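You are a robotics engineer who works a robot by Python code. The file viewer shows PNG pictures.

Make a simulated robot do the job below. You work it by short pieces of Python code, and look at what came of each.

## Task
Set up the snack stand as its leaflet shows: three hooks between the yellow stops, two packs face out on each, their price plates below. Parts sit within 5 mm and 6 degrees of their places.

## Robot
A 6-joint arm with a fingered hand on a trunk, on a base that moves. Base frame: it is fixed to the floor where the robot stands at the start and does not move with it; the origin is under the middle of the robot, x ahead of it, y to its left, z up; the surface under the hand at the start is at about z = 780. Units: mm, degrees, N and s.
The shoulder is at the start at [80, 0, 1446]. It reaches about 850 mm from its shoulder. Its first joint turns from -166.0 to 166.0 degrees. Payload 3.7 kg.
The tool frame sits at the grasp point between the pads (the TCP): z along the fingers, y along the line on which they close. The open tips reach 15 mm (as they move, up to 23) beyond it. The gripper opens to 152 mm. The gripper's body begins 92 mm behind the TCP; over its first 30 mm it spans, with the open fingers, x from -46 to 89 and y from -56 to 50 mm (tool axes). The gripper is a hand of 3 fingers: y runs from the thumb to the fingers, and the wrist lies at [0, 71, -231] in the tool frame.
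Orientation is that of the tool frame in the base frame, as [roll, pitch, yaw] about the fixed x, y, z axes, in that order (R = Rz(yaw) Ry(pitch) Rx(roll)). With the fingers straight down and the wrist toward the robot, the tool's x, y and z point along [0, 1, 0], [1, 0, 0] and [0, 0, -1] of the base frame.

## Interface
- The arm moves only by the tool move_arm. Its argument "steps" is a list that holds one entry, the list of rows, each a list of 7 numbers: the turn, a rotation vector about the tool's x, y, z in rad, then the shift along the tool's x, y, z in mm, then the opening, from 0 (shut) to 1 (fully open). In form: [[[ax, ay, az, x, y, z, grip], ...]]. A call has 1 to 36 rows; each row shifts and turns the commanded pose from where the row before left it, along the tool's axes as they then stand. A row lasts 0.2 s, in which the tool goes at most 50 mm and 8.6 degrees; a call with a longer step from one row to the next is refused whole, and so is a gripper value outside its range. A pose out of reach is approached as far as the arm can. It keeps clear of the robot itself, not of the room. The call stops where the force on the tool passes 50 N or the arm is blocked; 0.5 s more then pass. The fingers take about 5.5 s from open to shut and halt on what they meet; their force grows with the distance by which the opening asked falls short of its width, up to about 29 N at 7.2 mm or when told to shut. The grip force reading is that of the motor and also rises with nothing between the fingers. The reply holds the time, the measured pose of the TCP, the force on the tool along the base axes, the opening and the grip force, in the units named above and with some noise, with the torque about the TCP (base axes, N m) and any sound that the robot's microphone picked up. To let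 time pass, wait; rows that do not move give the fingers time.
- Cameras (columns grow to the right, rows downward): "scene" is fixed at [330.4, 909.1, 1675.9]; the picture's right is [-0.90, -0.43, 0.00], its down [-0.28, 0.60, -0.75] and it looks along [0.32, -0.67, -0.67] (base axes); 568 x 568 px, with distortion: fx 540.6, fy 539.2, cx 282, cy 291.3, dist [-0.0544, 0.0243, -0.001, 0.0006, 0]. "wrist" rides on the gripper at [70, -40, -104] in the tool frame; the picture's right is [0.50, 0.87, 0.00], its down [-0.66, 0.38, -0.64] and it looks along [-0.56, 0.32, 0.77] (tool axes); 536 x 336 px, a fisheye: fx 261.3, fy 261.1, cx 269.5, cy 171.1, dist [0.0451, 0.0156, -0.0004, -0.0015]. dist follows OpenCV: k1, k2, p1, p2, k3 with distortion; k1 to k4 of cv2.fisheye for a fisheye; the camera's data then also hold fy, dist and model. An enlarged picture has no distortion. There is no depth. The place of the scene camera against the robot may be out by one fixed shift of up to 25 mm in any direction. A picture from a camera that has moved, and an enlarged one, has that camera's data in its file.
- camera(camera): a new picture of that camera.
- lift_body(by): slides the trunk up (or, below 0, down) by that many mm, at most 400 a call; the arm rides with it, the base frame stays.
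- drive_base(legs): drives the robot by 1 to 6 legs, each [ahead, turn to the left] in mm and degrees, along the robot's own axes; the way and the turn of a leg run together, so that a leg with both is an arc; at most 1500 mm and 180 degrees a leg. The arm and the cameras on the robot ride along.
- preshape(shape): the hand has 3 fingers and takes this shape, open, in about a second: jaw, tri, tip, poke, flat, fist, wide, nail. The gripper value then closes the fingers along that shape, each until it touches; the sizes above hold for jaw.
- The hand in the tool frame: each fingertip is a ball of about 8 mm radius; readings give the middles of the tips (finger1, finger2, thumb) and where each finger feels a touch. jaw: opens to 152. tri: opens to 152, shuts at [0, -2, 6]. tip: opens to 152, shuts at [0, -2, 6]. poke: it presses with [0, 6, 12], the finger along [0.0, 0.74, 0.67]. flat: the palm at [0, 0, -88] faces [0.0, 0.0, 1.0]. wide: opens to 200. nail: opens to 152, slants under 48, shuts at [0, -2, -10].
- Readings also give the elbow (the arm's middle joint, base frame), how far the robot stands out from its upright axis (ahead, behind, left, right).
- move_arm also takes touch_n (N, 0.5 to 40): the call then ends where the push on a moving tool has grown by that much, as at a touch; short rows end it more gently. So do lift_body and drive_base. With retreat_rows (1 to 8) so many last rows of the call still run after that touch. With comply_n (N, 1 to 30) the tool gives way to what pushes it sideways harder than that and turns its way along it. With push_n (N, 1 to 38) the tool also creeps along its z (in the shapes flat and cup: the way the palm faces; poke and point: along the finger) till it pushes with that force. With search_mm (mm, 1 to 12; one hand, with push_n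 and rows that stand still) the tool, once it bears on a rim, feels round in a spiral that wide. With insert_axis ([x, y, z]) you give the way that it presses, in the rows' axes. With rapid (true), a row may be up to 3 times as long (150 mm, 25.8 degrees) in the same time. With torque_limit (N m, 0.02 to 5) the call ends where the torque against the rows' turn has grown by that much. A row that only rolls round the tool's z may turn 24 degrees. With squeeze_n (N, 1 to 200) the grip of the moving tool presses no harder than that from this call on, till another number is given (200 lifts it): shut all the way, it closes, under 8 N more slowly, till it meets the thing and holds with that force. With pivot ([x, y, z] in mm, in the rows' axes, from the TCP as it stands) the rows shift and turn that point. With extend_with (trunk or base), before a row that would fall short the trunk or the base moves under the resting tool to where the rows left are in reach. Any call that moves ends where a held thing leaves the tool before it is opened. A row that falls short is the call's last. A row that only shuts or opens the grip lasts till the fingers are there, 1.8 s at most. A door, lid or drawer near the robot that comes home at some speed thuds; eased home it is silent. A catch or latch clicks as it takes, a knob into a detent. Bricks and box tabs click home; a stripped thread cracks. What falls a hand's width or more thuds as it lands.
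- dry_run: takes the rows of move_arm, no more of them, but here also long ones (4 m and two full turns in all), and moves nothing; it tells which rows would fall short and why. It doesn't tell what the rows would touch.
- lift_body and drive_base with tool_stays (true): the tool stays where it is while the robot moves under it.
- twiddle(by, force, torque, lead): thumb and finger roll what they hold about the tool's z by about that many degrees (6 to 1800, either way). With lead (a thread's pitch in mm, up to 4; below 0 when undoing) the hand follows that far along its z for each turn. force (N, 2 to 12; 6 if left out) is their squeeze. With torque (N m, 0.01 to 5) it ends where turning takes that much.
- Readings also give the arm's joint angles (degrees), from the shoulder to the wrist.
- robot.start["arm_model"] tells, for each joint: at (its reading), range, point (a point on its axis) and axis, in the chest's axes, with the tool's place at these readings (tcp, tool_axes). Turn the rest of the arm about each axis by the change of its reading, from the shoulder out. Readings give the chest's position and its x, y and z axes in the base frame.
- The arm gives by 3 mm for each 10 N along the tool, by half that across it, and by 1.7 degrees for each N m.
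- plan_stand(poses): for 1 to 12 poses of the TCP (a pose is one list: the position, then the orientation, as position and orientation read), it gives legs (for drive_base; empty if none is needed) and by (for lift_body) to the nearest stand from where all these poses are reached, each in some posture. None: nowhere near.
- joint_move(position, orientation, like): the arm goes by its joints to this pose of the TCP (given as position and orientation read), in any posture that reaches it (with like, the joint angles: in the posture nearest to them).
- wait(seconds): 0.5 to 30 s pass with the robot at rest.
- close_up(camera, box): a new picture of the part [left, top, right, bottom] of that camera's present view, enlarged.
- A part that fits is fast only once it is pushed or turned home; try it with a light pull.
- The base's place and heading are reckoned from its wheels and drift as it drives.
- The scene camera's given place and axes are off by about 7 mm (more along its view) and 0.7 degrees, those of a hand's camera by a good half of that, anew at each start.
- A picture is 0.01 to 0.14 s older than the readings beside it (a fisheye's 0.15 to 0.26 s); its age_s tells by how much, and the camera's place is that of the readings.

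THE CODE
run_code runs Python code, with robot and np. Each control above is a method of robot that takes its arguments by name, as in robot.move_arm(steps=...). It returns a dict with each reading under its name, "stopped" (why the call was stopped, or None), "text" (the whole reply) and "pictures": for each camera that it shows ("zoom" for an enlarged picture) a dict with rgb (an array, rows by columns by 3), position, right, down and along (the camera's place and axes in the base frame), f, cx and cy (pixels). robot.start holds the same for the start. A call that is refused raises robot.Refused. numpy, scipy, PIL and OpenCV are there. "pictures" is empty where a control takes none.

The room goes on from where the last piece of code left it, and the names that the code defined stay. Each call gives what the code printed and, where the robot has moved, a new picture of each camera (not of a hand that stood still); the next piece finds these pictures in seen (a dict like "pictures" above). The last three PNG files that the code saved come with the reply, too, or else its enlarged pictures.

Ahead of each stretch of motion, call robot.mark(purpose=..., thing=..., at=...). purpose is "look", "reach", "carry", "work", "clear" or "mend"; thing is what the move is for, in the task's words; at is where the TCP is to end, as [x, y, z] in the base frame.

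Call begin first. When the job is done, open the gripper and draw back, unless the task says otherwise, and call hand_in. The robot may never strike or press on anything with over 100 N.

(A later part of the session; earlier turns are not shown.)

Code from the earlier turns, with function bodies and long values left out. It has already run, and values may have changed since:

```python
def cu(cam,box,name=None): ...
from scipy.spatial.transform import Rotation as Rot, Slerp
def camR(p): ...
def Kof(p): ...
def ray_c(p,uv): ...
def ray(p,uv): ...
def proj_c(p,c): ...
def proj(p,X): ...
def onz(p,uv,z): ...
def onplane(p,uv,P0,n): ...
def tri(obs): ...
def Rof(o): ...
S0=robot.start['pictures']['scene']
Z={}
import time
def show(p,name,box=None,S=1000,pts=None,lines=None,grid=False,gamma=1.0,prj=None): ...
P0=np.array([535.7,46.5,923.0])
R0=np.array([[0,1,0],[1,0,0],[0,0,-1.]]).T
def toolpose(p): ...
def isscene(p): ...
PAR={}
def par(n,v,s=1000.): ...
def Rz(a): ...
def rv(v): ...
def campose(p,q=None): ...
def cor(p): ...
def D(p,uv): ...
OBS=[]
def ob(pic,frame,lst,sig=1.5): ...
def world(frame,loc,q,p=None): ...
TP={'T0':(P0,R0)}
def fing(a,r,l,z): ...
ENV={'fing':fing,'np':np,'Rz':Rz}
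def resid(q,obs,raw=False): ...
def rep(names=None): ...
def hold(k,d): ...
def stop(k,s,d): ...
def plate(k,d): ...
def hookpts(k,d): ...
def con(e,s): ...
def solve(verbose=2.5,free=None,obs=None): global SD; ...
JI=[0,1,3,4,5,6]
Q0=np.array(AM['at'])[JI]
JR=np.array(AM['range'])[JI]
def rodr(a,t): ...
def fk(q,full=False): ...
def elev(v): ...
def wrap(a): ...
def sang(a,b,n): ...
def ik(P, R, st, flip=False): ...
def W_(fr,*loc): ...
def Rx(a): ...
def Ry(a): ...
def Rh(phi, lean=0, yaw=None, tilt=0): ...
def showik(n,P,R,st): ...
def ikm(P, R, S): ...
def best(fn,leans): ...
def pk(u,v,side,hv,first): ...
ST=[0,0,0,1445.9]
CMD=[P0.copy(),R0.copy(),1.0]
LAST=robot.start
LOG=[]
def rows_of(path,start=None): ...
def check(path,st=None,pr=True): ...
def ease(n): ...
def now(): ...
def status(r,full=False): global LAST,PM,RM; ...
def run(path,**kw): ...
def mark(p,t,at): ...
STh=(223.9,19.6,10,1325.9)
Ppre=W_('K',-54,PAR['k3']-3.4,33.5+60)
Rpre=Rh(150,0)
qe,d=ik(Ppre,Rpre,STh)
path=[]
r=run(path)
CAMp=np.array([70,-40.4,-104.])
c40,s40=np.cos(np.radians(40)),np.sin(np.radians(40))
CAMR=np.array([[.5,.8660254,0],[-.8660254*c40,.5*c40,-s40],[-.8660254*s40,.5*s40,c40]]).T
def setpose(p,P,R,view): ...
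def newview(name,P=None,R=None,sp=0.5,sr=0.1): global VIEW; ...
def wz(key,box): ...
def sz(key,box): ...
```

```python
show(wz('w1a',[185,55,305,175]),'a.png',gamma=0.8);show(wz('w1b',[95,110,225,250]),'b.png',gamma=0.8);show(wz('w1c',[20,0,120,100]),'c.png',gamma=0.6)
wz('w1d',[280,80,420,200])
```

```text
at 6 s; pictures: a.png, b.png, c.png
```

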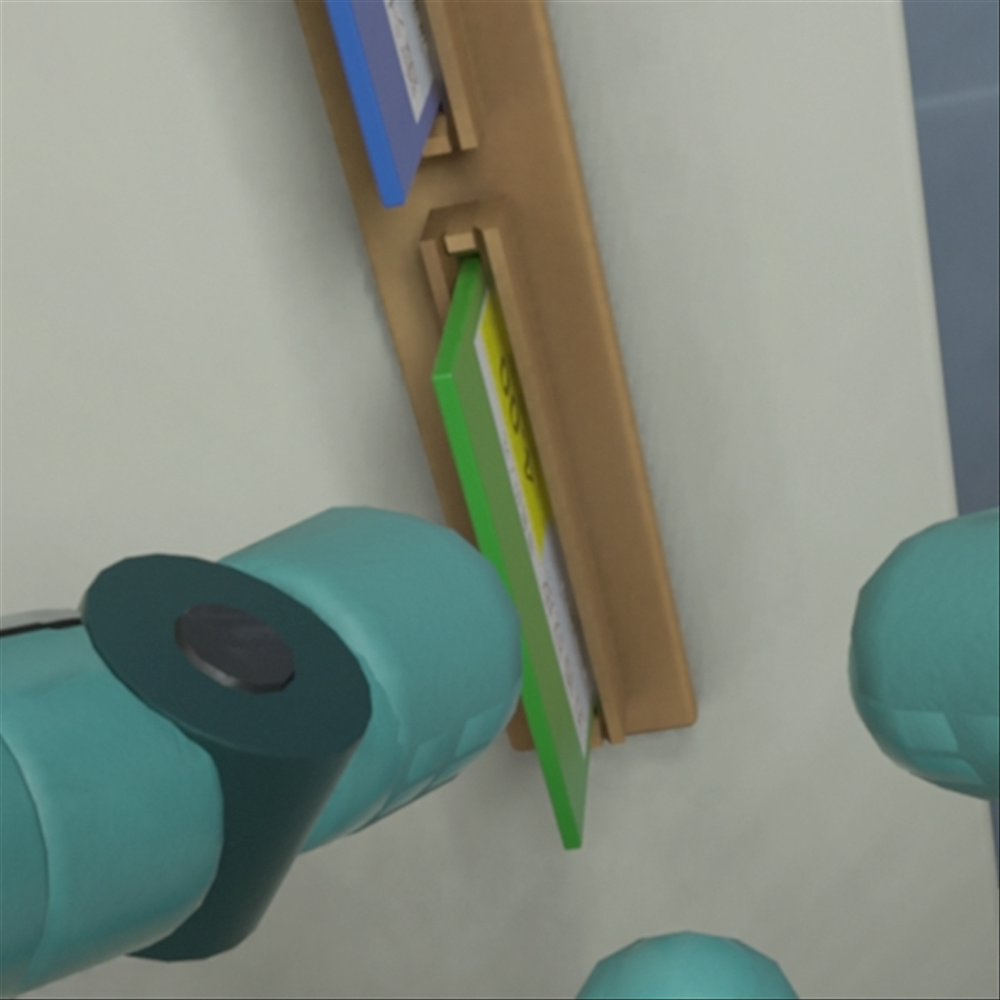

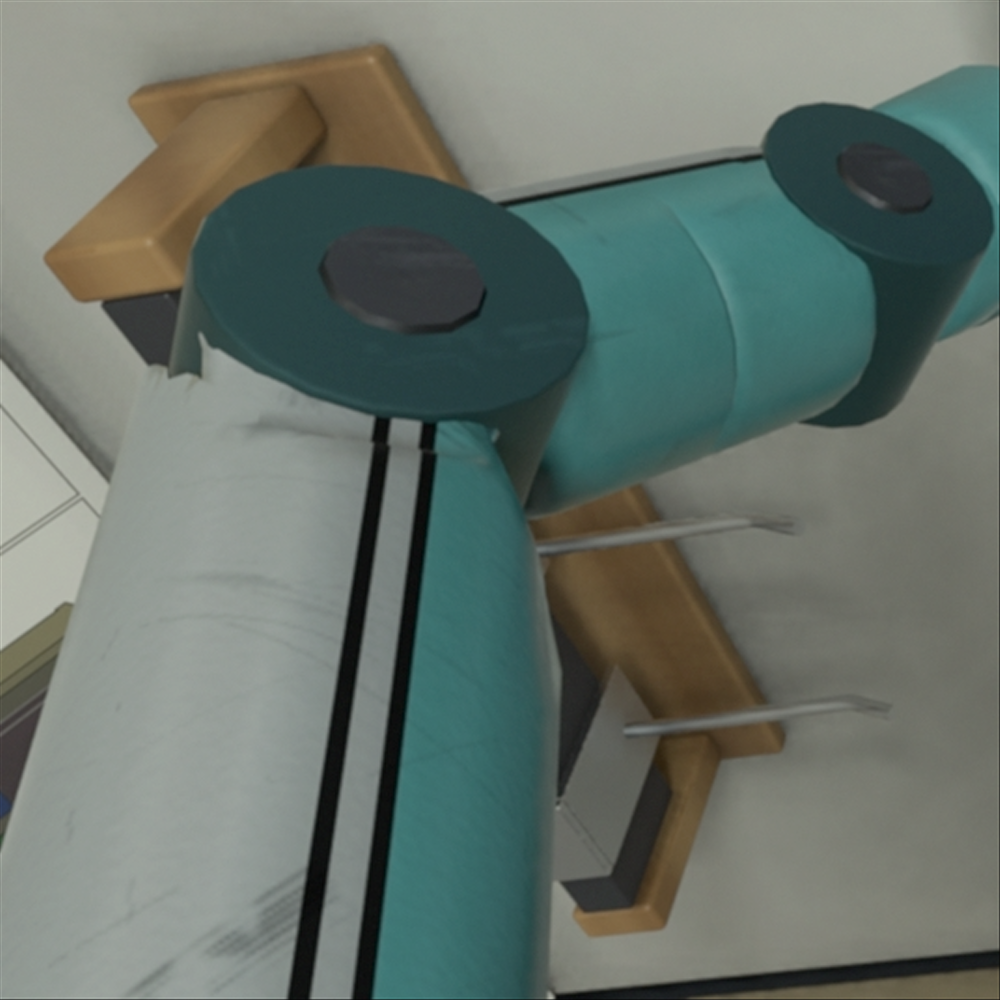

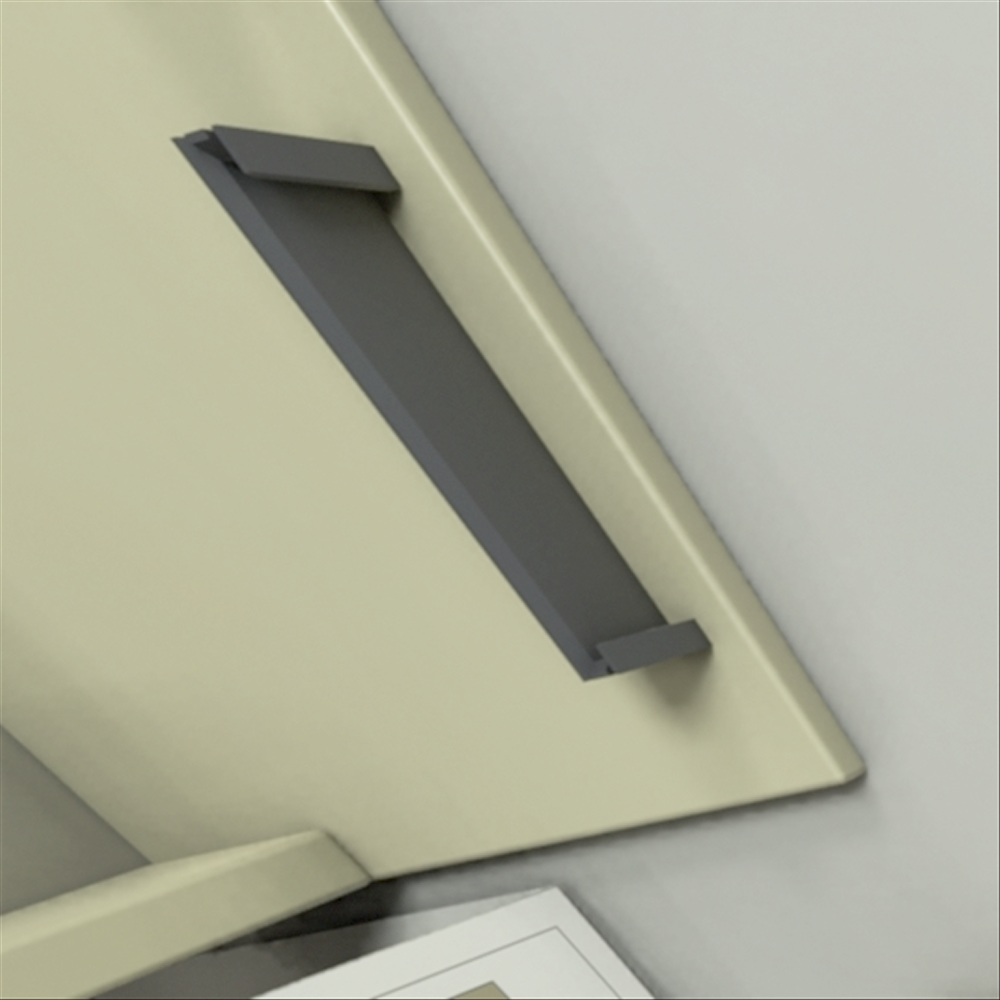

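```python
ob('w1a','P',plate('pg',dict(RB=(432,378),RF=(453,376),LB=(564,850),LF=(581,848)))+plate('pb',dict(LB=(384,208),LF=(405,206)))+[('(-Pd,Pw,Pt)',(696,726),3),('(Pd,Pw,Pt)',(513,752),3)],2)
ob('w1b','K',hookpts('k1',dict(root=(627,731),bend=(850,703),tip=(889,711),RD=(617,665),RF=(558,803),LF=(610,875)))+hookpts('k2',dict(bend=(751,523),tip=(795,529))),2.5)
ob('w1b','K',[('(-Kd,-Kw,0)',(384,42)),('(Kd,-Kw,Kt)',(126,99)),('(-Kd,Kw,Kt)',(781,753)),('(kpd,-kpw,kph)',(42,256)),('(-kpd,-kpw,kph)',(152,241)),('(-kpd,kpw,kph)',(665,930)),('(kpd,kpw,kph)',(587,938))],3)
ob('w1c','S',hold('L',dict(RFB=(374,147),RIB=(401,190),RFT=(212,125),RIT=(244,174),RBT=(171,139),LBT=(584,681),LFT=(613,673),LIT=(597,644),LIB=(695,619),LFB=(712,648)))+[('(0,Wd,tb)',(845,783),3),('(0,Wd,0)',(866,770),3),('(pu0,Wd,tb)',(373,879),3),('(pu0,pw,tb)',(322,828),3)],2)
for n,v in dict(g1r=60,g1z=-35,g2r=36,g2z=-10).items(): par(n,v,20)
ob('w1a','T1',[('fing(-90,g2r,h2l,g2z)',(234,646))],5)
ob('w1b','T1',[('fing(-90,g2r,h2l,g2z)',(884,176)),('fing(-90,g1r,h1l,g1z)',(404,275))],5)
ob('hand1','T1',[('fing(30,g1r,h1l,g1z)',(792,625)),('fing(30,g2r,h2l,g2z)',(677,758)),('fing(150,g1r,-h1l,g1z)',(360,809)),('fing(150,g2r,-h2l,g2z)',(372,890)),('fing(-90,g1r,-h1l,g1z)',(216,382)),('fing(-90,g2r,-h2l,g2z)',(273,579))],3)
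con('np.hypot(h1r-h2r,h1z-h2z)-np.hypot(g1r-g2r,g1z-g2z)',0.2);con('np.hypot(h2r-84.3,h2z-6.1)-np.hypot(g2r-22.1,g2z-6)',0.3)
def world(frame,loc,q,p=None):
    if frame=='W': return np.array(loc,float)
    if frame[0]=='T':
        P,R=TP[frame]; v=frame; return P+[q[v+'_x'],q[v+'_y'],q[v+'_z']]+R@CAMp+rv([q[v+'_a'],q[v+'_b'],q[v+'_c']])@R@(np.array(loc,float)-CAMp)
    return np.array([q[frame+'x'],q[frame+'y'],q['zt']])+Rz(q[frame+'a'])@np.array(loc,float)
def rv(v):
    v=np.radians(v);t=np.sqrt(v@v)
    return np.eye(3) if t<1e-14 else rodr(v/t,t)
for n,v in dict(qw=47.5,qh=185,qhh=45,sw=11,slt=15,slb=22,qpu=95,qv0=-65,qv1=-190,qpd=16,qpw=53,qph=35).items(): par(n,v)
PKP=dict(A=('qpu','qv0'),B=('qpu','qv1'),C=('0','qv0'),D=('0','qv1'),E=('-qpu','qv0'),F=('-qpu','qv1'))
for k in PKP: par(k+'_u',0,3);par(k+'_v',0,1.5);par(k+'_w',0,0.7);par(k+'_l',0,0.02)
def pocket(k,d):
    u,v=PKP[k];o=[]
    for a,b in d.items(): o.append((f"({u}{'-' if a[1]=='F' else '+'}qpd,{v}{'+' if a[2]=='L' else '-'}qpw,{'qph' if a[0]=='T' else 'Qt'})",b))
    return o
def packpts(k,d):
    u,v=PKP[k];o=[]
    for a,b in d.items():
        s='1' if a[-1]=='L' else '-1'; w='sw' if a[0]=='s' else 'qw'; dz={'T':'0','B':'qhh','sT':'slt','sB':'slb'}[a[:-1]]
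        o.append((f"({u}+{k}_u-1+{s}*{w}/47*{k}_w-{dz}*{k}_l,{v}+{k}_v+{s}*{w},qh-{dz})",b))
    return o
ob('s_q1','Q',packpts('A',dict(TL=(213,420),TR=(334,238),BL=(206,558),BR=(324,375),sTL=(258,386),sTR=(287,347),sBR=(286,368),sBL=(257,406)))+packpts('B',dict(TL=(376,174),TR=(483,14),BL=(365,310),BR=(472,148),sTL=(414,151),sTR=(441,115),sBR=(439,134),sBL=(413,169)))+packpts('C',dict(TL=(567,492),TR=(674,304),BL=(553,633),sTL=(604,453),sTR=(630,416),sBR=(628,436),sBL=(603,472)))+packpts('D',dict(TL=(711,239),TR=(804,73),BL=(696,375),BR=(787,208),sTR=(764,175),sBR=(762,195)))+packpts('E',dict(TL=(934,570),BL=(913,710))),2)
ob('s_q2','Q',packpts('E',dict(TL=(574,459),TR=(647,302),BL=(558,572)))+packpts('F',dict(TL=(672,247),TR=(737,109),BL=(655,356)))+pocket('C',dict(BFL=(279,866),BBL=(175,842),TFL=(286,795),TFR=(376,617)))+pocket('D',dict(BFL=(387,646),TFR=(473,420),BFR=(466,476)))+pocket('B',dict(BFL=(134,591),TFR=(230,371)))+pocket('F',dict(TFR=(725,472)))+pocket('E',dict(TFR=(641,675)))+[('(-Qd,-Ql,Qt)',(752,534),3)],1.5)
ob('w0f','Q',pocket('E',dict(BFL=(285,340),BBL=(391,371),TFL=(270,417),TBL=(383,447),TFR=(176,581)))+pocket('A',dict(BFL=(788,476),BBL=(873,498),TFL=(803,555),TBL=(887,571),TFR=(647,683)))+pocket('C',dict(TFR=(423,635))),2)
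ob('s_h2','Q',pocket('A',dict(BFL=(749,219),BBL=(616,187),TFL=(753,127),TBL=(620,97))),1.5)
t=time.time();solve();rep();print(time.time()-t)
show(Z['w1d'],'a.png',gamma=0.8)
```

```text
rms 2.641561552953722
   w0e (hu0,hp-hw,tb+hh) [862. 477.] [-5.65 -1.7 ]
   w1c (hu0,hp+hw,tb+hh) [613. 673.] [5.9  1.46]
   hand1 fing(30,g2r,h2l,g2z) [677. 758.] [-29.69 -14.17]
   hand1 fing(150,g2r,-h2l,g2z) [372. 890.] [ 17.17 -35.99]
   s_q2 (0-qpd,qv1-qpw,Qt) [466. 476.] [-0.92  9.39]
   w0f (qpu-qpd,qv0+qpw,qph) [803. 555.] [-4.43 -3.48]
spx=-0.72(1.62); srx=-0.12(0.03); wpx=1.05(0.29); wrx=-0.01(0.08); spy=5.03(2.56); sry=0.32(0.04); wpy=0.83(0.24); wry=0.09(0.09); spz=-0.41(2.95); srz=1.00(0.11); wpz=-1.92(1.43); wrz=-0.11(0.08); zt=778.53(1.55); Sx=729.94(0.91); Sy=70.47(0.70); Sa=4.92(0.11); tb=11.87(0.36); Wd=208.39(0.72); hp=129.42(0.43); hu0=9.92(0.28); hu1=19.26(0.29); hw=44.27(0.15); hh=29.96(0.14); hl=38.47(0.14); pu0=147.62(0.64); pu1=214.24(0.93); pw=194.46(0.75); ph=397.13(1.41); ru0=152.62(0.72); ru1=166.68(0.77); rz=257.44(1.00); rzb=217.59(1.17); bu=204.72(1.12); sv=17.17(0.18); su=149.57(0.60); szb=238.36(0.89); szt=264.62(0.98); sub=168.51(0.66); svo=22.74(0.12); svt=20.16(0.27); Px=524.10(0.49); Py=252.25(0.56); Pa=4.93(0.12); plw=40.63(0.15); plt=2.81(0.11); plh=59.41(0.45); pr_u=0.09(0.24); pr_v=-104.41(0.40); pb_u=0.08(0.21); pb_v=0.27(0.26); pg_u=0.07(0.20); pg_v=104.72(0.39); Pw=158.88(0.55); Pd=17.58(0.18); Pt=7.01(0.56); h1r=69.30(0.27); h1l=9.91(0.29); h1z=-46.75(1.38); h2r=81.18(0.31); h2l=8.78(0.31); h2z=-13.33(1.37); Qx=692.59(1.03); Qy=-192.71(1.49); Qa=4.92(0.13); Qd=118.93(0.53); Qt=7.88(0.52); Ql=257.15(1.97); Kx=695.44(1.01); Ky=467.04(1.15); Ka=4.92(0.12); Kd=29.33(0.24); Kw=119.01(0.45); Kt=7.24(0.52); kpd=11.54(0.16); kpw=115.71(0.43); kpi=104.92(0.43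); kph=68.65(0.50); kz=71.66(0.50); kf=-10.35(0.19); kb=10.87(0.22); kw=14.85(0.09); kh=47.08(0.32); k1=69.61(0.30); k2=-0.05(0.21); k3=-69.76(0.35); pgz=34.90(0.52); pgl=63.79(0.32); pgz1=34.68(0.55); pgl2=77.61(0.34); pgz2=40.36(0.54); krz=68.97(0.61); krd=7.04(0.43); T0_x=0.15(0.42); T0_y=0.03(0.48); T0_z=0.56(0.40); T0_a=-0.01(0.08); T0_b=-0.03(0.08); T0_c=0.13(0.07); T1_x=-0.15(0.42); T1_y=-0.04(0.48); T1_z=-0.51(0.41); T1_a=-0.00(0.08); T1_b=-0.06(0.07); T1_c=-0.16(0.07); g1r=53.87(0.28); g1z=-39.39(1.50); g2r=34.02(0.25); g2z=-9.89(1.53); qw=47.72(0.27); qh=174.26(0.84); qhh=39.77(0.28); sw=10.41(0.27); slt=11.31(0.30); slb=17.01(0.30); qpu=89.72(0.34); qv0=-64.58(0.69); qv1=-196.30(0.99); qpd=17.28(0.14); qpw=53.92(0.32); qph=35.23(0.54); A_u=0.16(0.37); A_v=0.01(0.71); A_w=0.12(0.25); A_l=-0.00(0.01); B_u=-0.12(0.40); B_v=0.78(0.77); B_w=0.30(0.26); B_l=-0.00(0.01); C_u=0.37(0.34); C_v=-0.75(0.71); C_w=0.22(0.28); C_l=0.00(0.01); D_u=-0.05(0.39); D_v=0.30(0.77); D_w=-0.03(0.25); D_l=0.00(0.01); E_u=0.46(0.38); E_v=-0.16(0.73); E_w=-0.02(0.26); E_l=0.01(0.01); F_u=0.44(0.43); F_v=-0.23(0.82); F_w=0.15(0.29); F_l=0.00(0.01)
10.003029823303223
at 6 s; pictures: a.png
```

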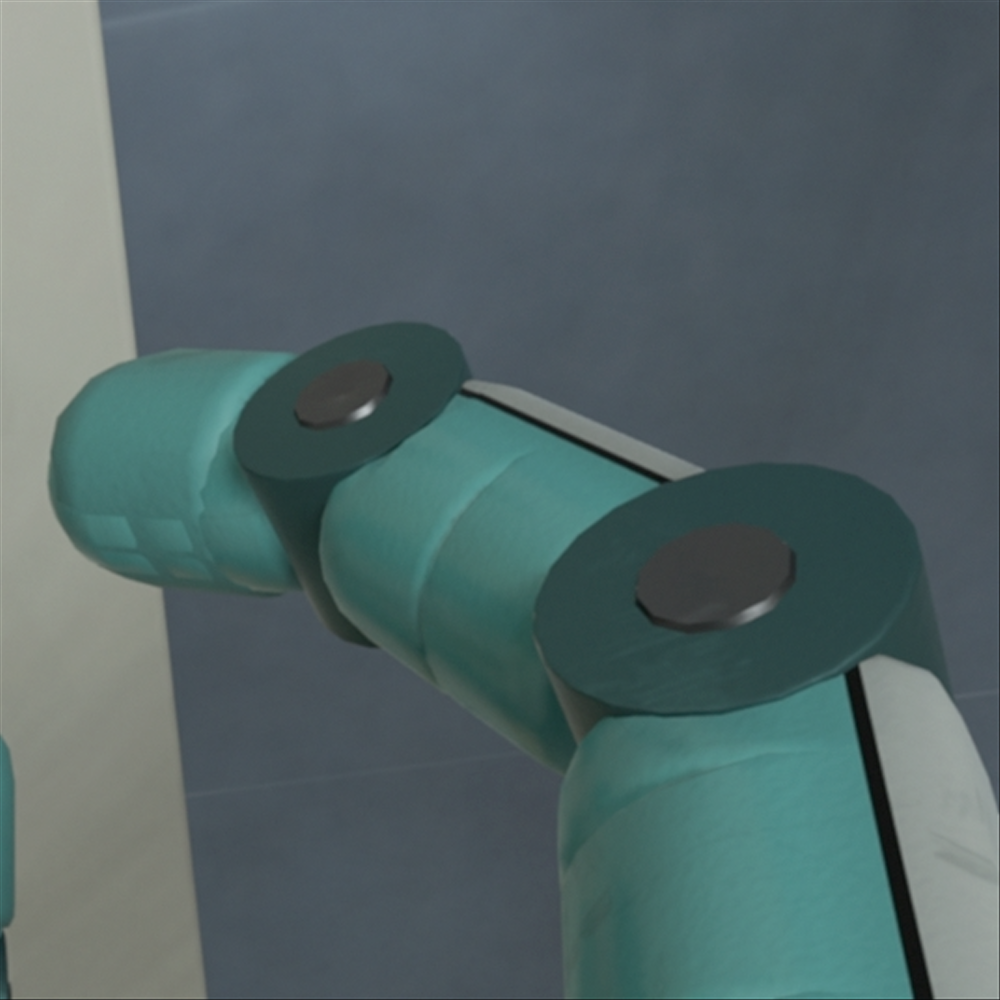

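```python
OBS[:]=[o for o in OBS if not(o[0]=='hand1' or (o[0]=='s_q2' and o[2]=='(0-qpd,qv1-qpw,Qt)') or (o[1]=='T0' and o[2].startswith('fing(30')))]
for n,v in dict(f1r=54,f1z=-38,f2r=38,f2z=-6,e1r=69,e1z=-46,e2r=81,e2z=-13).items(): par(n,v,20)
ob('w0e','T0',[('fing(30,e1r,-h1l,e1z)',(484,745)),('fing(30,e2r,-h2l,e2z)',(378,405))],4)
ob('hand0','T0',[('fing(30,e1r,-h1l,e1z)',(283,658)),('fing(30,e2r,-h2l,e2z)',(224,800))],2)
ob('hand1','T1',[('fing(30,f1r,h1l,f1z)',(792,625)),('fing(30,f2r,h2l,f2z)',(677,758)),('fing(150,f1r,-h1l,f1z)',(360,809)),('fing(150,f2r,-h2l,f2z)',(372,890)),('fing(-90,g1r,-h1l,g1z)',(216,382)),('fing(-90,g2r,-h2l,g2z)',(273,579))],2.5)
ob('w1d','T1',[('fing(30,f2r,-h2l,f2z)',(340,393)),('fing(30,f1r,-h1l,f1z)',(713,572))],4)
con('np.hypot(e1r-e2r,e1z-e2z)-np.hypot(f1r-f2r,f1z-f2z)',0.2);con('np.hypot(e2r-84.3,e2z-6.1)-np.hypot(f2r-22.1,f2z-6)',0.3)
t=time.time();solve();rep();print(time.time()-t)
```

```text
rms 1.2866312117554692
   w0e (hu0,hp-hw,tb+hh) [862. 477.] [-5.66 -1.65]
   w1c (hu0,hp+hw,tb+hh) [613. 673.] [5.92 1.38]
   w0f (qpu-qpd,qv0+qpw,qph) [803. 555.] [-4.44 -3.  ]
spx=-0.13(1.84); srx=-0.11(0.03); wpx=1.08(0.29); wrx=-0.04(0.08); spy=6.74(2.42); sry=0.31(0.04); wpy=1.04(0.26); wry=0.02(0.09); spz=2.33(2.79); srz=0.91(0.13); wpz=-3.66(1.09); wrz=-0.05(0.11); zt=779.71(1.17); Sx=730.22(0.90); Sy=70.02(0.77); Sa=4.83(0.14); tb=11.88(0.35); Wd=208.77(0.69); hp=129.65(0.41); hu0=9.94(0.28); hu1=19.29(0.29); hw=44.35(0.14); hh=30.02(0.14); hl=38.53(0.14); pu0=147.82(0.63); pu1=214.53(0.91); pw=194.83(0.73); ph=397.90(1.35); ru0=152.84(0.70); ru1=166.92(0.76); rz=257.95(0.97); rzb=218.02(1.15); bu=205.11(1.10); sv=17.20(0.18); su=149.79(0.58); szb=238.83(0.86); szt=265.14(0.93); sub=168.76(0.64); svo=22.78(0.12); svt=20.20(0.27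); Px=524.27(0.49); Py=252.49(0.56); Pa=4.85(0.14); plw=40.70(0.14); plt=2.81(0.11); plh=59.48(0.45); pr_u=0.09(0.24); pr_v=-104.60(0.39); pb_u=0.07(0.21); pb_v=0.23(0.26); pg_u=0.06(0.20); pg_v=104.90(0.38); Pw=159.18(0.52); Pd=17.62(0.18); Pt=7.02(0.56); h1r=69.30(0.34); h1l=9.47(0.27); h1z=-47.93(1.04); h2r=81.38(0.38); h2l=8.84(0.25); h2z=-15.19(1.01); Qx=692.39(1.15); Qy=-193.61(1.46); Qa=4.82(0.15); Qd=119.17(0.51); Qt=7.82(0.52); Ql=257.74(1.95); Kx=696.23(1.02); Ky=467.40(1.18); Ka=4.84(0.14); Kd=29.39(0.23); Kw=119.22(0.44); Kt=7.32(0.52); kpd=11.56(0.16); kpw=115.94(0.41); kpi=105.10(0.41); kph=68.83(0.49); kz=71.87(0.50); kf=-10.39(0.19); kb=10.86(0.22); kw=14.88(0.09); kh=47.16(0.31); k1=69.76(0.29); k2=-0.02(0.21); k3=-69.85(0.34); pgz=35.06(0.52); pgl=63.90(0.31); pgz1=34.81(0.55); pgl2=77.74(0.34); pgz2=40.50(0.54); krz=69.17(0.61); krd=7.06(0.43); T0_x=-0.06(0.42); T0_y=0.09(0.48); T0_z=0.43(0.40); T0_a=0.01(0.08); T0_b=-0.02(0.08); T0_c=0.12(0.07); T1_x=0.06(0.42); T1_y=-0.09(0.48); T1_z=-0.43(0.40); T1_a=-0.01(0.08); T1_b=-0.04(0.08); T1_c=-0.15(0.07); g1r=54.22(0.34); g1z=-40.50(1.14); g2r=33.47(0.28); g2z=-12.41(1.10); qw=47.79(0.27); qh=174.77(0.82); qhh=39.84(0.28); sw=10.42(0.27); slt=11.33(0.30); slb=17.04(0.30); qpu=89.88(0.32); qv0=-64.43(0.69); qv1=-196.17(0.97); qpd=17.32(0.14); qpw=53.79(0.31); qph=35.47(0.54); A_u=0.05(0.37); A_v=0.09(0.71); A_w=0.11(0.25); A_l=-0.00(0.01); B_u=-0.19(0.40); B_v=0.67(0.77); B_w=0.29(0.26); B_l=-0.00(0.01); C_u=0.28(0.34); C_v=-0.66(0.71); C_w=0.21(0.28); C_l=0.00(0.01); D_u=-0.11(0.39); D_v=0.21(0.77); D_w=-0.04(0.25); D_l=0.00(0.01); E_u=0.39(0.38); E_v=-0.05(0.73); E_w=-0.03(0.26); E_l=0.01(0.01); F_u=0.39(0.43); F_v=-0.30(0.83); F_w=0.15(0.29); F_l=0.00(0.01); f1r=52.85(0.29); f1z=-39.96(1.14); f2r=39.20(0.28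); f2z=-7.61(1.13); e1r=69.47(0.33); e1z=-48.48(1.01); e2r=80.74(0.37); e2z=-15.28(0.96)
4.636765241622925
at 6 s; pictures: none, as the robot has not moved
```

```python
Ppre=W_('K',PAR['kf']-55,PAR['k3']-3.4,35+6+55)
mark('reach','first hook',Ppre+[0,0,120])
r=robot.drive_base(legs=[[220,10]]); status(r,True)
```

```text
time_s: 8.1 | position: [643.8, 385.0, 990.1] | orientation: [-179.9, 0.1, -115.5] | force: [-1.0, 0.1, 0.1] | wrist_torque: [0.03, -0.01, 0.02] | grip_width: 29.0 | grasp_force: 0.1 | shape: jaw | fingertips: [[18.6, 11.1, 6.3], [-19.0, 11.2, 5.3], [-0.1, -22.4, 6.2]] | joint angles: [-43.9, 32.9, 0.0, 74.2, -39.4, -96.0, -109.2] | elbow: [423.9, 206.2, 1176.6] | trunk travel left (down, up): [-806.0, 34.0] | robot x, y, heading: [220.9, 16.8, 9.4] | stands out: [542.0, 268.0, 390.0, 304.0] | chest position: [218.3, 21.3, 1446.2] | chest axes: [[0.9861, 0.1664, -0.0001], [-0.1664, 0.9861, -0.0003], [0.0001, 0.0003, 1.0]]
  TCP [642.44 387.06 991.23] err [161.59  98.69  -0.5 ] rot err [ 0.09 -0.15  9.73]
at 8 s; pictures: scene, wrist
```

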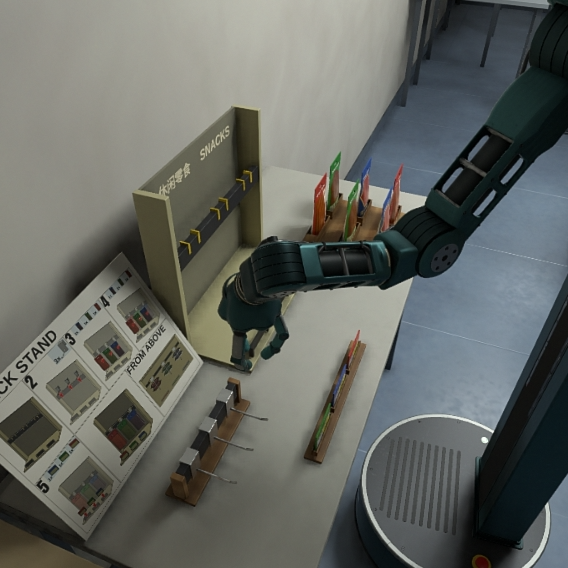

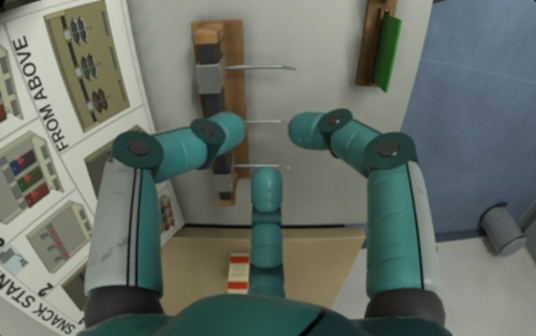

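```python
CL=[CMD[0].copy(),CMD[1].copy()]  # commanded pose in robot frame (z absolute)
CHZ=1445.9
VS={'T0':None,'T1':None}
def newstance(n,x,y,a):
    global STN
    STN=n; par(n+'x',x,6);par(n+'y',y,6);par(n+'a',a,1);par(n+'z',0,0.5)
def sync():
    B=Rz(PAR[STN+'a']);t=np.array([PAR[STN+'x'],PAR[STN+'y'],PAR[STN+'z']])
    CMD[0]=B@CL[0]+t;CMD[1]=B@CL[1]; ST[:]=[t[0],t[1],PAR[STN+'a'],CHZ+t[2]]
def store():
    B=Rz(ST[2]);t=np.array([ST[0],ST[1],ST[3]-CHZ]); CL[0]=B.T@(CMD[0]-t);CL[1]=B.T@CMD[1]
def newview(name,P=None,R=None,sp=0.4,sr=0.1):
    global VIEW
    VIEW=name; VS[name]=STN
    TP[name]=(CL[0].copy() if P is None else P,CL[1].copy() if R is None else R)
    for a in 'xyz': par(f'{name}_{a}',0,sp)
    for a in 'abc': par(f'{name}_{a}',0,sr)
def tpose(v,q=None):
    q=q or PAR;P,R=TP[v];s=VS[v]
    if s: B=Rz(q[s+'a']);P=B@P+[q[s+'x'],q[s+'y'],q[s+'z']];R=B@R
    return P+[q[v+'_x'],q[v+'_y'],q[v+'_z']],rv([q[v+'_a'],q[v+'_b'],q[v+'_c']])@R
def campose(p,q=None):
    q=q or PAR
    if 'view' not in p:
        if '_R' not in p: p['_R']=camR(p)
        return S0['position']+[q['spx'],q['spy'],q['spz']], rv([q['srx'],q['sry'],q['srz']])@p['_R']
    P,R=tpose(p['view'],q)
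    return P+R@(CAMp+[q['wpx'],q['wpy'],q['wpz']]),R@CAMR@rv([q['wrx'],q['wry'],q['wrz']])
OB={}  # free or held objects: name -> (parent frame, P, R)
def fpose(frame,q=None):
    q=q or PAR
    if frame=='W': return np.zeros(3),np.eye(3)
    if frame[0]=='T': return tpose(frame,q)
    if frame[0]=='O':
        n,_,pa=frame.partition('@'); par_,P,R=OB[n]; Pp,Rp=fpose(pa or par_,q)
        return Pp+Rp@(P+R@[q[n+'_x'],q[n+'_y'],q[n+'_z']]),Rp@R@rv([q[n+'_a'],q[n+'_b'],q[n+'_c']])
    return np.array([q[frame+'x'],q[frame+'y'],q['zt']]),Rz(q[frame+'a'])
def world(frame,loc,q,p=None):
    P,R=fpose(frame,q);return P+R@np.array(loc,float)
def local(frame,X):
    P,R=fpose(frame);return (np.array(X)-P)@R
def resid(q,obs,raw=False):
    cp={};fp={};out=[]
    for pic,fr,e,c,uv,s in obs:
        p=Z[pic]
        if (pic,fr) not in fp:
            key=p.get('view','s')
            if key not in cp: cp[key]=campose(p,q)
            o,R=cp[key];P,Rf=fpose(fr,q); fp[pic,fr]=((P-o)@R,R.T@Rf)
        t,M=fp[pic,fr]; X=t+M@eval(c,ENV,q)
        k=1000./p['rgb'].shape[1]
        d=((X[0]/X[2]*p['f']+p['cx'])*k-uv[0],(X[1]/X[2]*p['f']+p['cy'])*k-uv[1])
        out.append(d if raw else (d[0]/s,d[1]/s))
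    return np.array(out)
def status(r,full=False):
    global LAST,PM,RM
    LAST=r
    q=np.array(r['joint angles'])[JI]; P,R=fk(q); ch=1445.9-(r['trunk travel left (down, up)'][1]-34)
    B=Rz(ST[2]); PM=B@P+[ST[0],ST[1],ch+ST[3]-CHZ]; RM=B@R
    LOG.append(({k:v for k,v in r.items() if k!='pictures'},PM,RM,[np.copy(c) for c in CMD]))
    skip=('elbow','stands out','chest axes','shape','chest position','joints allow','robot x')
    print(' | '.join(l for l in r['text'].split('\n') if full or not l.startswith(skip)))
    print('  cmd',CMD[0],'fk err',PM-CMD[0],np.degrees(Rot.from_matrix(RM@CMD[1].T).as_rotvec()),'read err',r['position']-CMD[0],np.degrees(Rot.from_matrix(Rof(r['orientation'])@CMD[1].T).as_rotvec()))
def run(path,**kw):
    assert check(path)>0
    r=robot.move_arm(steps=[rows_of(path)],**kw); CMD[:]=[path[-1][0].copy(),path[-1][1].copy(),path[-1][2]]; store(); status(r)
    if r['stopped']: print('STOPPED',r['stopped']); CMD[0]=PM.copy();CMD[1]=RM.copy();store()
    return r
def lift(by):
    global CHZ
    r=robot.lift_body(by=by); CHZ+=by; CL[0]=CL[0]+[0,0,by]; sync(); status(r); return r
newstance('B1',219.5,19,9.6);sync();status(r)
newview('T2')
show(wz('w2a',[180,10,310,130]),'a.png',gamma=0.8);show(wz('w2b',[325,0,430,100]),'b.png',gamma=0.8);show(sz('hand2',[205,290,300,385]),'c.png',gamma=0.6)
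```

```text
time_s: 8.1 | position: [643.8, 385.0, 990.1] | orientation: [-179.9, 0.1, -115.5] | force: [-1.0, 0.1, 0.1] | wrist_torque: [0.03, -0.01, 0.02] | grip_width: 29.0 | grasp_force: 0.1 | fingertips: [[18.6, 11.1, 6.3], [-19.0, 11.2, 5.3], [-0.1, -22.4, 6.2]] | joint angles: [-43.9, 32.9, 0.0, 74.2, -39.4, -96.0, -109.2] | trunk travel left (down, up): [-806.0, 34.0]
  cmd [645.52 383.52 991.73] fk err [-0.04  1.15 -0.43] [ 0.16 -0.15  0.18] read err [-1.72  1.48 -1.63] [ 0.04 -0.13  0.13]
at 8 s; pictures: a.png, b.png, c.png
```

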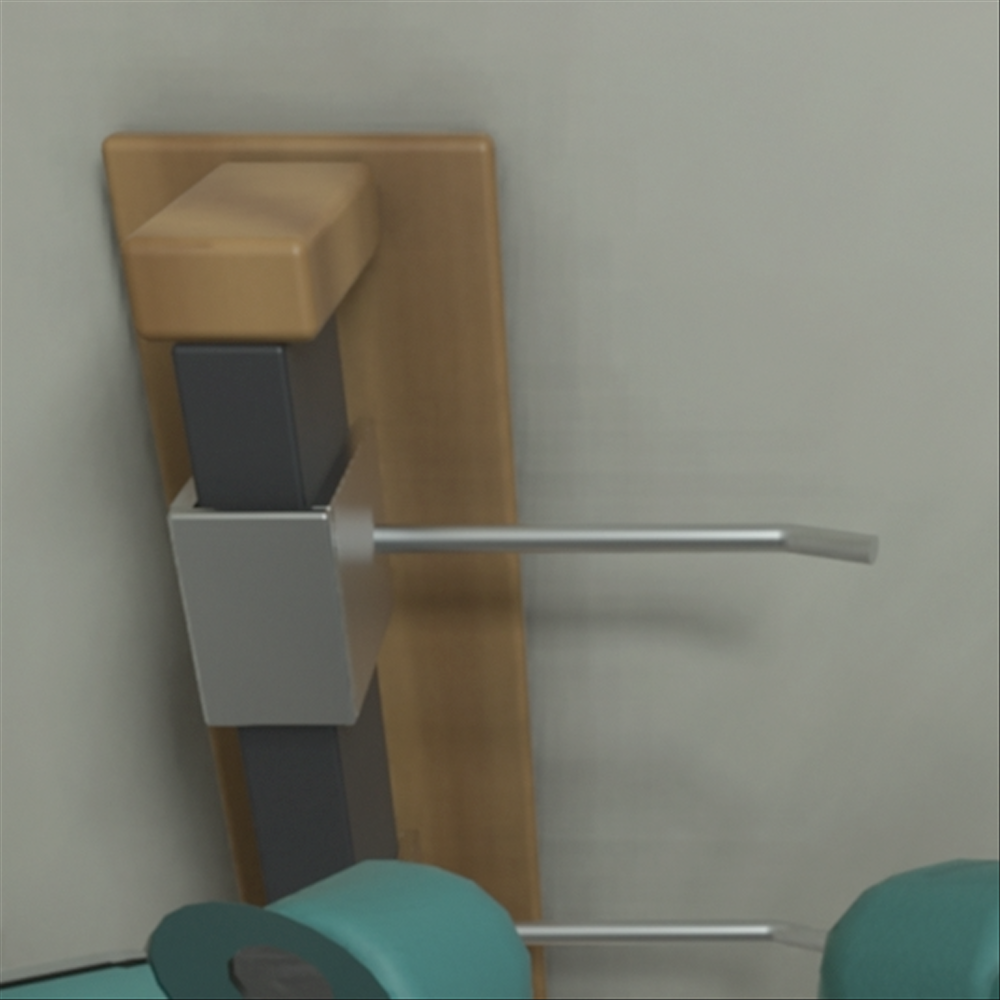

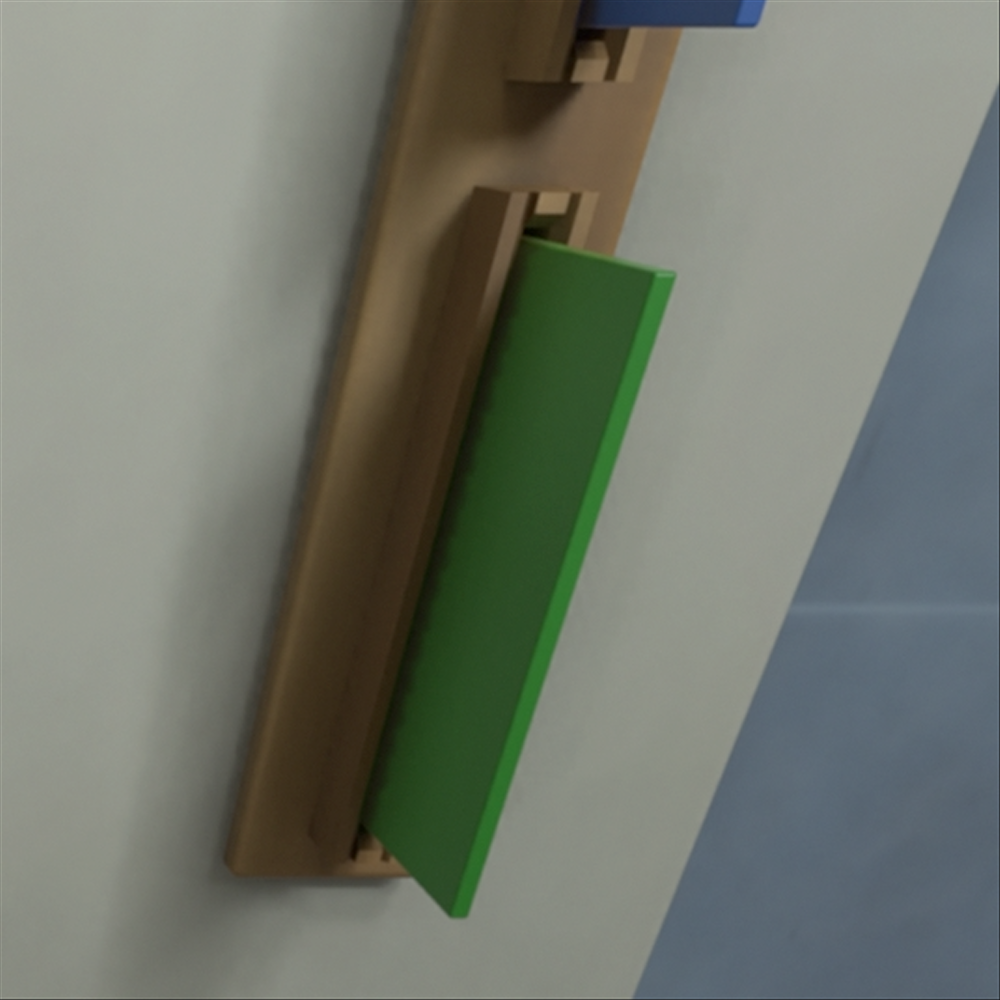

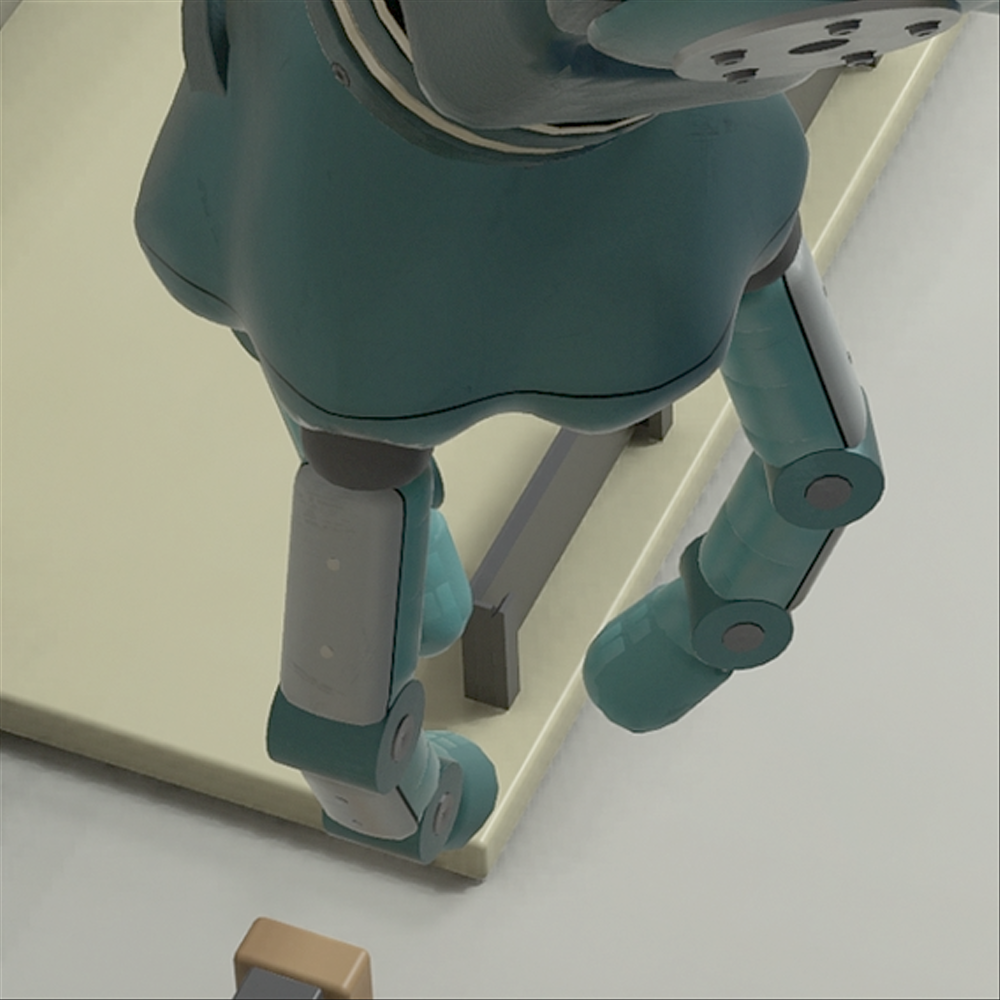

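```python
ob('w2a','K',hookpts('k3',dict(RB=(168,515),RF=(329,515),LB=(207,726),LF=(354,726),RD=(371,419),root=(373,540),bend=(786,538),tip=(874,549)))+hookpts('k2',dict(bend=(773,934))),2.5)
ob('w2a','K',[('(-Kd,-Kw,0)',(494,133)),('(Kd,-Kw,Kt)',(99,144)),('(kpd,-kpw,kph)',(119,247)),('(-kpd,-kpw,kph)',(303,247)),('(-kpd,-kpi,kph)',(317,341)),('(kpd,-kpi,kph)',(138,340)),('(-krd,-kpi,krz)',(284,346)),('(krd,-kpi,krz)',(172,346))],3)
ob('w2b','P',plate('pg',dict(RB=(655,272),RF=(677,273),LB=(451,918),LF=(468,918)))+plate('pb',dict(LB=(736,26),LF=(759,27))),2)
def hubs(pic,v,d,sig=2.5):
    E=dict(a1='fing(30,f1r,h1l,f1z)',a2='fing(30,f2r,h2l,f2z)',b1='fing(150,f1r,-h1l,f1z)',b2='fing(150,f2r,-h2l,f2z)')
    ob(pic,v,[(E[k],uv) for k,uv in d.items()],sig)
hubs('hand2','T2',dict(a1=(829,491),a2=(743,637),b1=(405,735),b2=(444,814)))
solve();sync();rep(['B1x','B1y','B1a','B1z','zt','wpx','wpy','wpz','Kx','Ky','Ka','kf','kb','kz','krz','krd','pgz','pgz1','pgz2','pgl','pgl2','k3'])
print(local('K',CMD[0]))
mark('reach','first hook',CMD[0]-[0,0,120])
r=lift(-120)
newview('T3')
```

```text
rms 1.304891478809461
   w0e (hu0,hp-hw,tb+hh) [862. 477.] [-5.6  -1.66]
   w1c (hu0,hp+hw,tb+hh) [613. 673.] [5.85 1.37]
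   w0f (qpu-qpd,qv0+qpw,qph) [803. 555.] [-4.45 -3.  ]
B1x=220.75(1.12); B1y=17.89(1.23); B1a=10.01(0.13); B1z=-0.63(0.39); zt=779.87(1.14); wpx=1.18(0.28); wpy=0.99(0.25); wpz=-3.91(1.06); Kx=696.34(0.93); Ky=467.95(1.09); Ka=4.86(0.13); kf=-10.44(0.15); kb=10.87(0.17); kz=72.11(0.46); krz=69.45(0.56); krd=7.20(0.23); pgz=35.26(0.48); pgz1=35.11(0.49); pgz2=40.61(0.50); pgl=64.20(0.28); pgl2=77.90(0.31); k3=-69.95(0.26)
[-58.95 -77.83 211.22]
time_s: 10.1 | position: [643.8, 385.6, 871.1] | orientation: [-179.9, 0.2, -115.5] | force: [0.9, -0.5, 0.0] | wrist_torque: [0.03, -0.01, -0.03] | grip_width: 29.0 | grasp_force: 0.2 | fingertips: [[18.6, 11.1, 6.3], [-19.0, 11.2, 5.3], [-0.1, -22.4, 6.2]] | joint angles: [-43.9, 32.9, 0.0, 74.1, -39.4, -96.0, -109.1] | trunk travel left (down, up): [-686.0, 154.0]
  cmd [644.19 385.42 871.1 ] fk err [-0.17  1.04 -0.9 ] [ 0.14 -0.12  0.1 ] read err [-0.39  0.18  0.  ] [ 0.14 -0.17 -0.27]
at 10 s; pictures: scene, wrist
```

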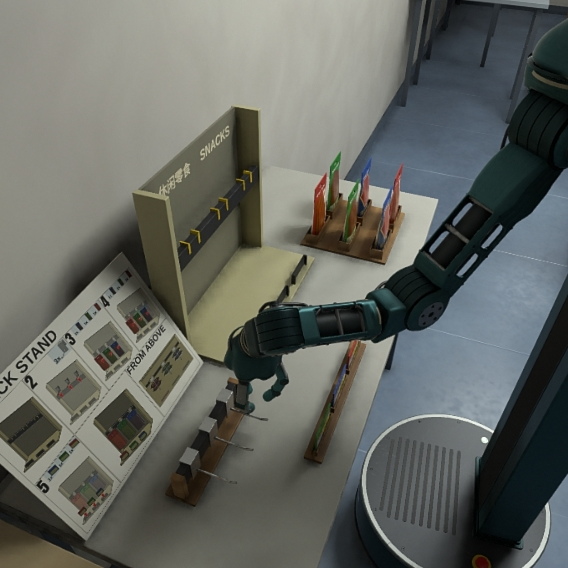

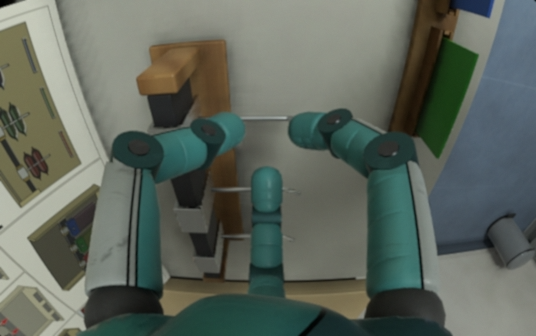

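```python
def box_lines(fr,u,v,w):
    L=[]
    for z in w: L.append([W_(fr,a,b,z) for a,b in((u[0],v[0]),(u[1],v[0]),(u[1],v[1]),(u[0],v[1]),(u[0],v[0]))])
    for a in u:
        for b in v: L.append([W_(fr,a,b,w[0]),W_(fr,a,b,w[1])])
    return L
def ev(fr,lst): return np.array([world(fr,eval(e,ENV,PAR),PAR) for e,_ in lst])
HN=dict.fromkeys(['LF','RF','LB','RB','LD','RD','root','bend','tip'])
pts=np.vstack([ev('K',hookpts(k,HN)) for k in('k1','k2','k3')]+[ev('K',[(f'({a}*kpd,-{b},kph)',0) for a in(1,-1) for b in('kpi','kpw')])]+[[W_('T3',*t) for t in LAST['fingertips']]])
show(cor(wz('w3a',[130,35,320,240])),'a.png',gamma=0.8,pts=pts);show(cor(sz('hand3',[205,345,300,440])),'b.png',gamma=0.6,pts=pts)
show(sz('s_q3',[335,175,430,270]),'c.png',gamma=0.7)
```

```text
at 10 s; pictures: a.png, b.png, c.png
```

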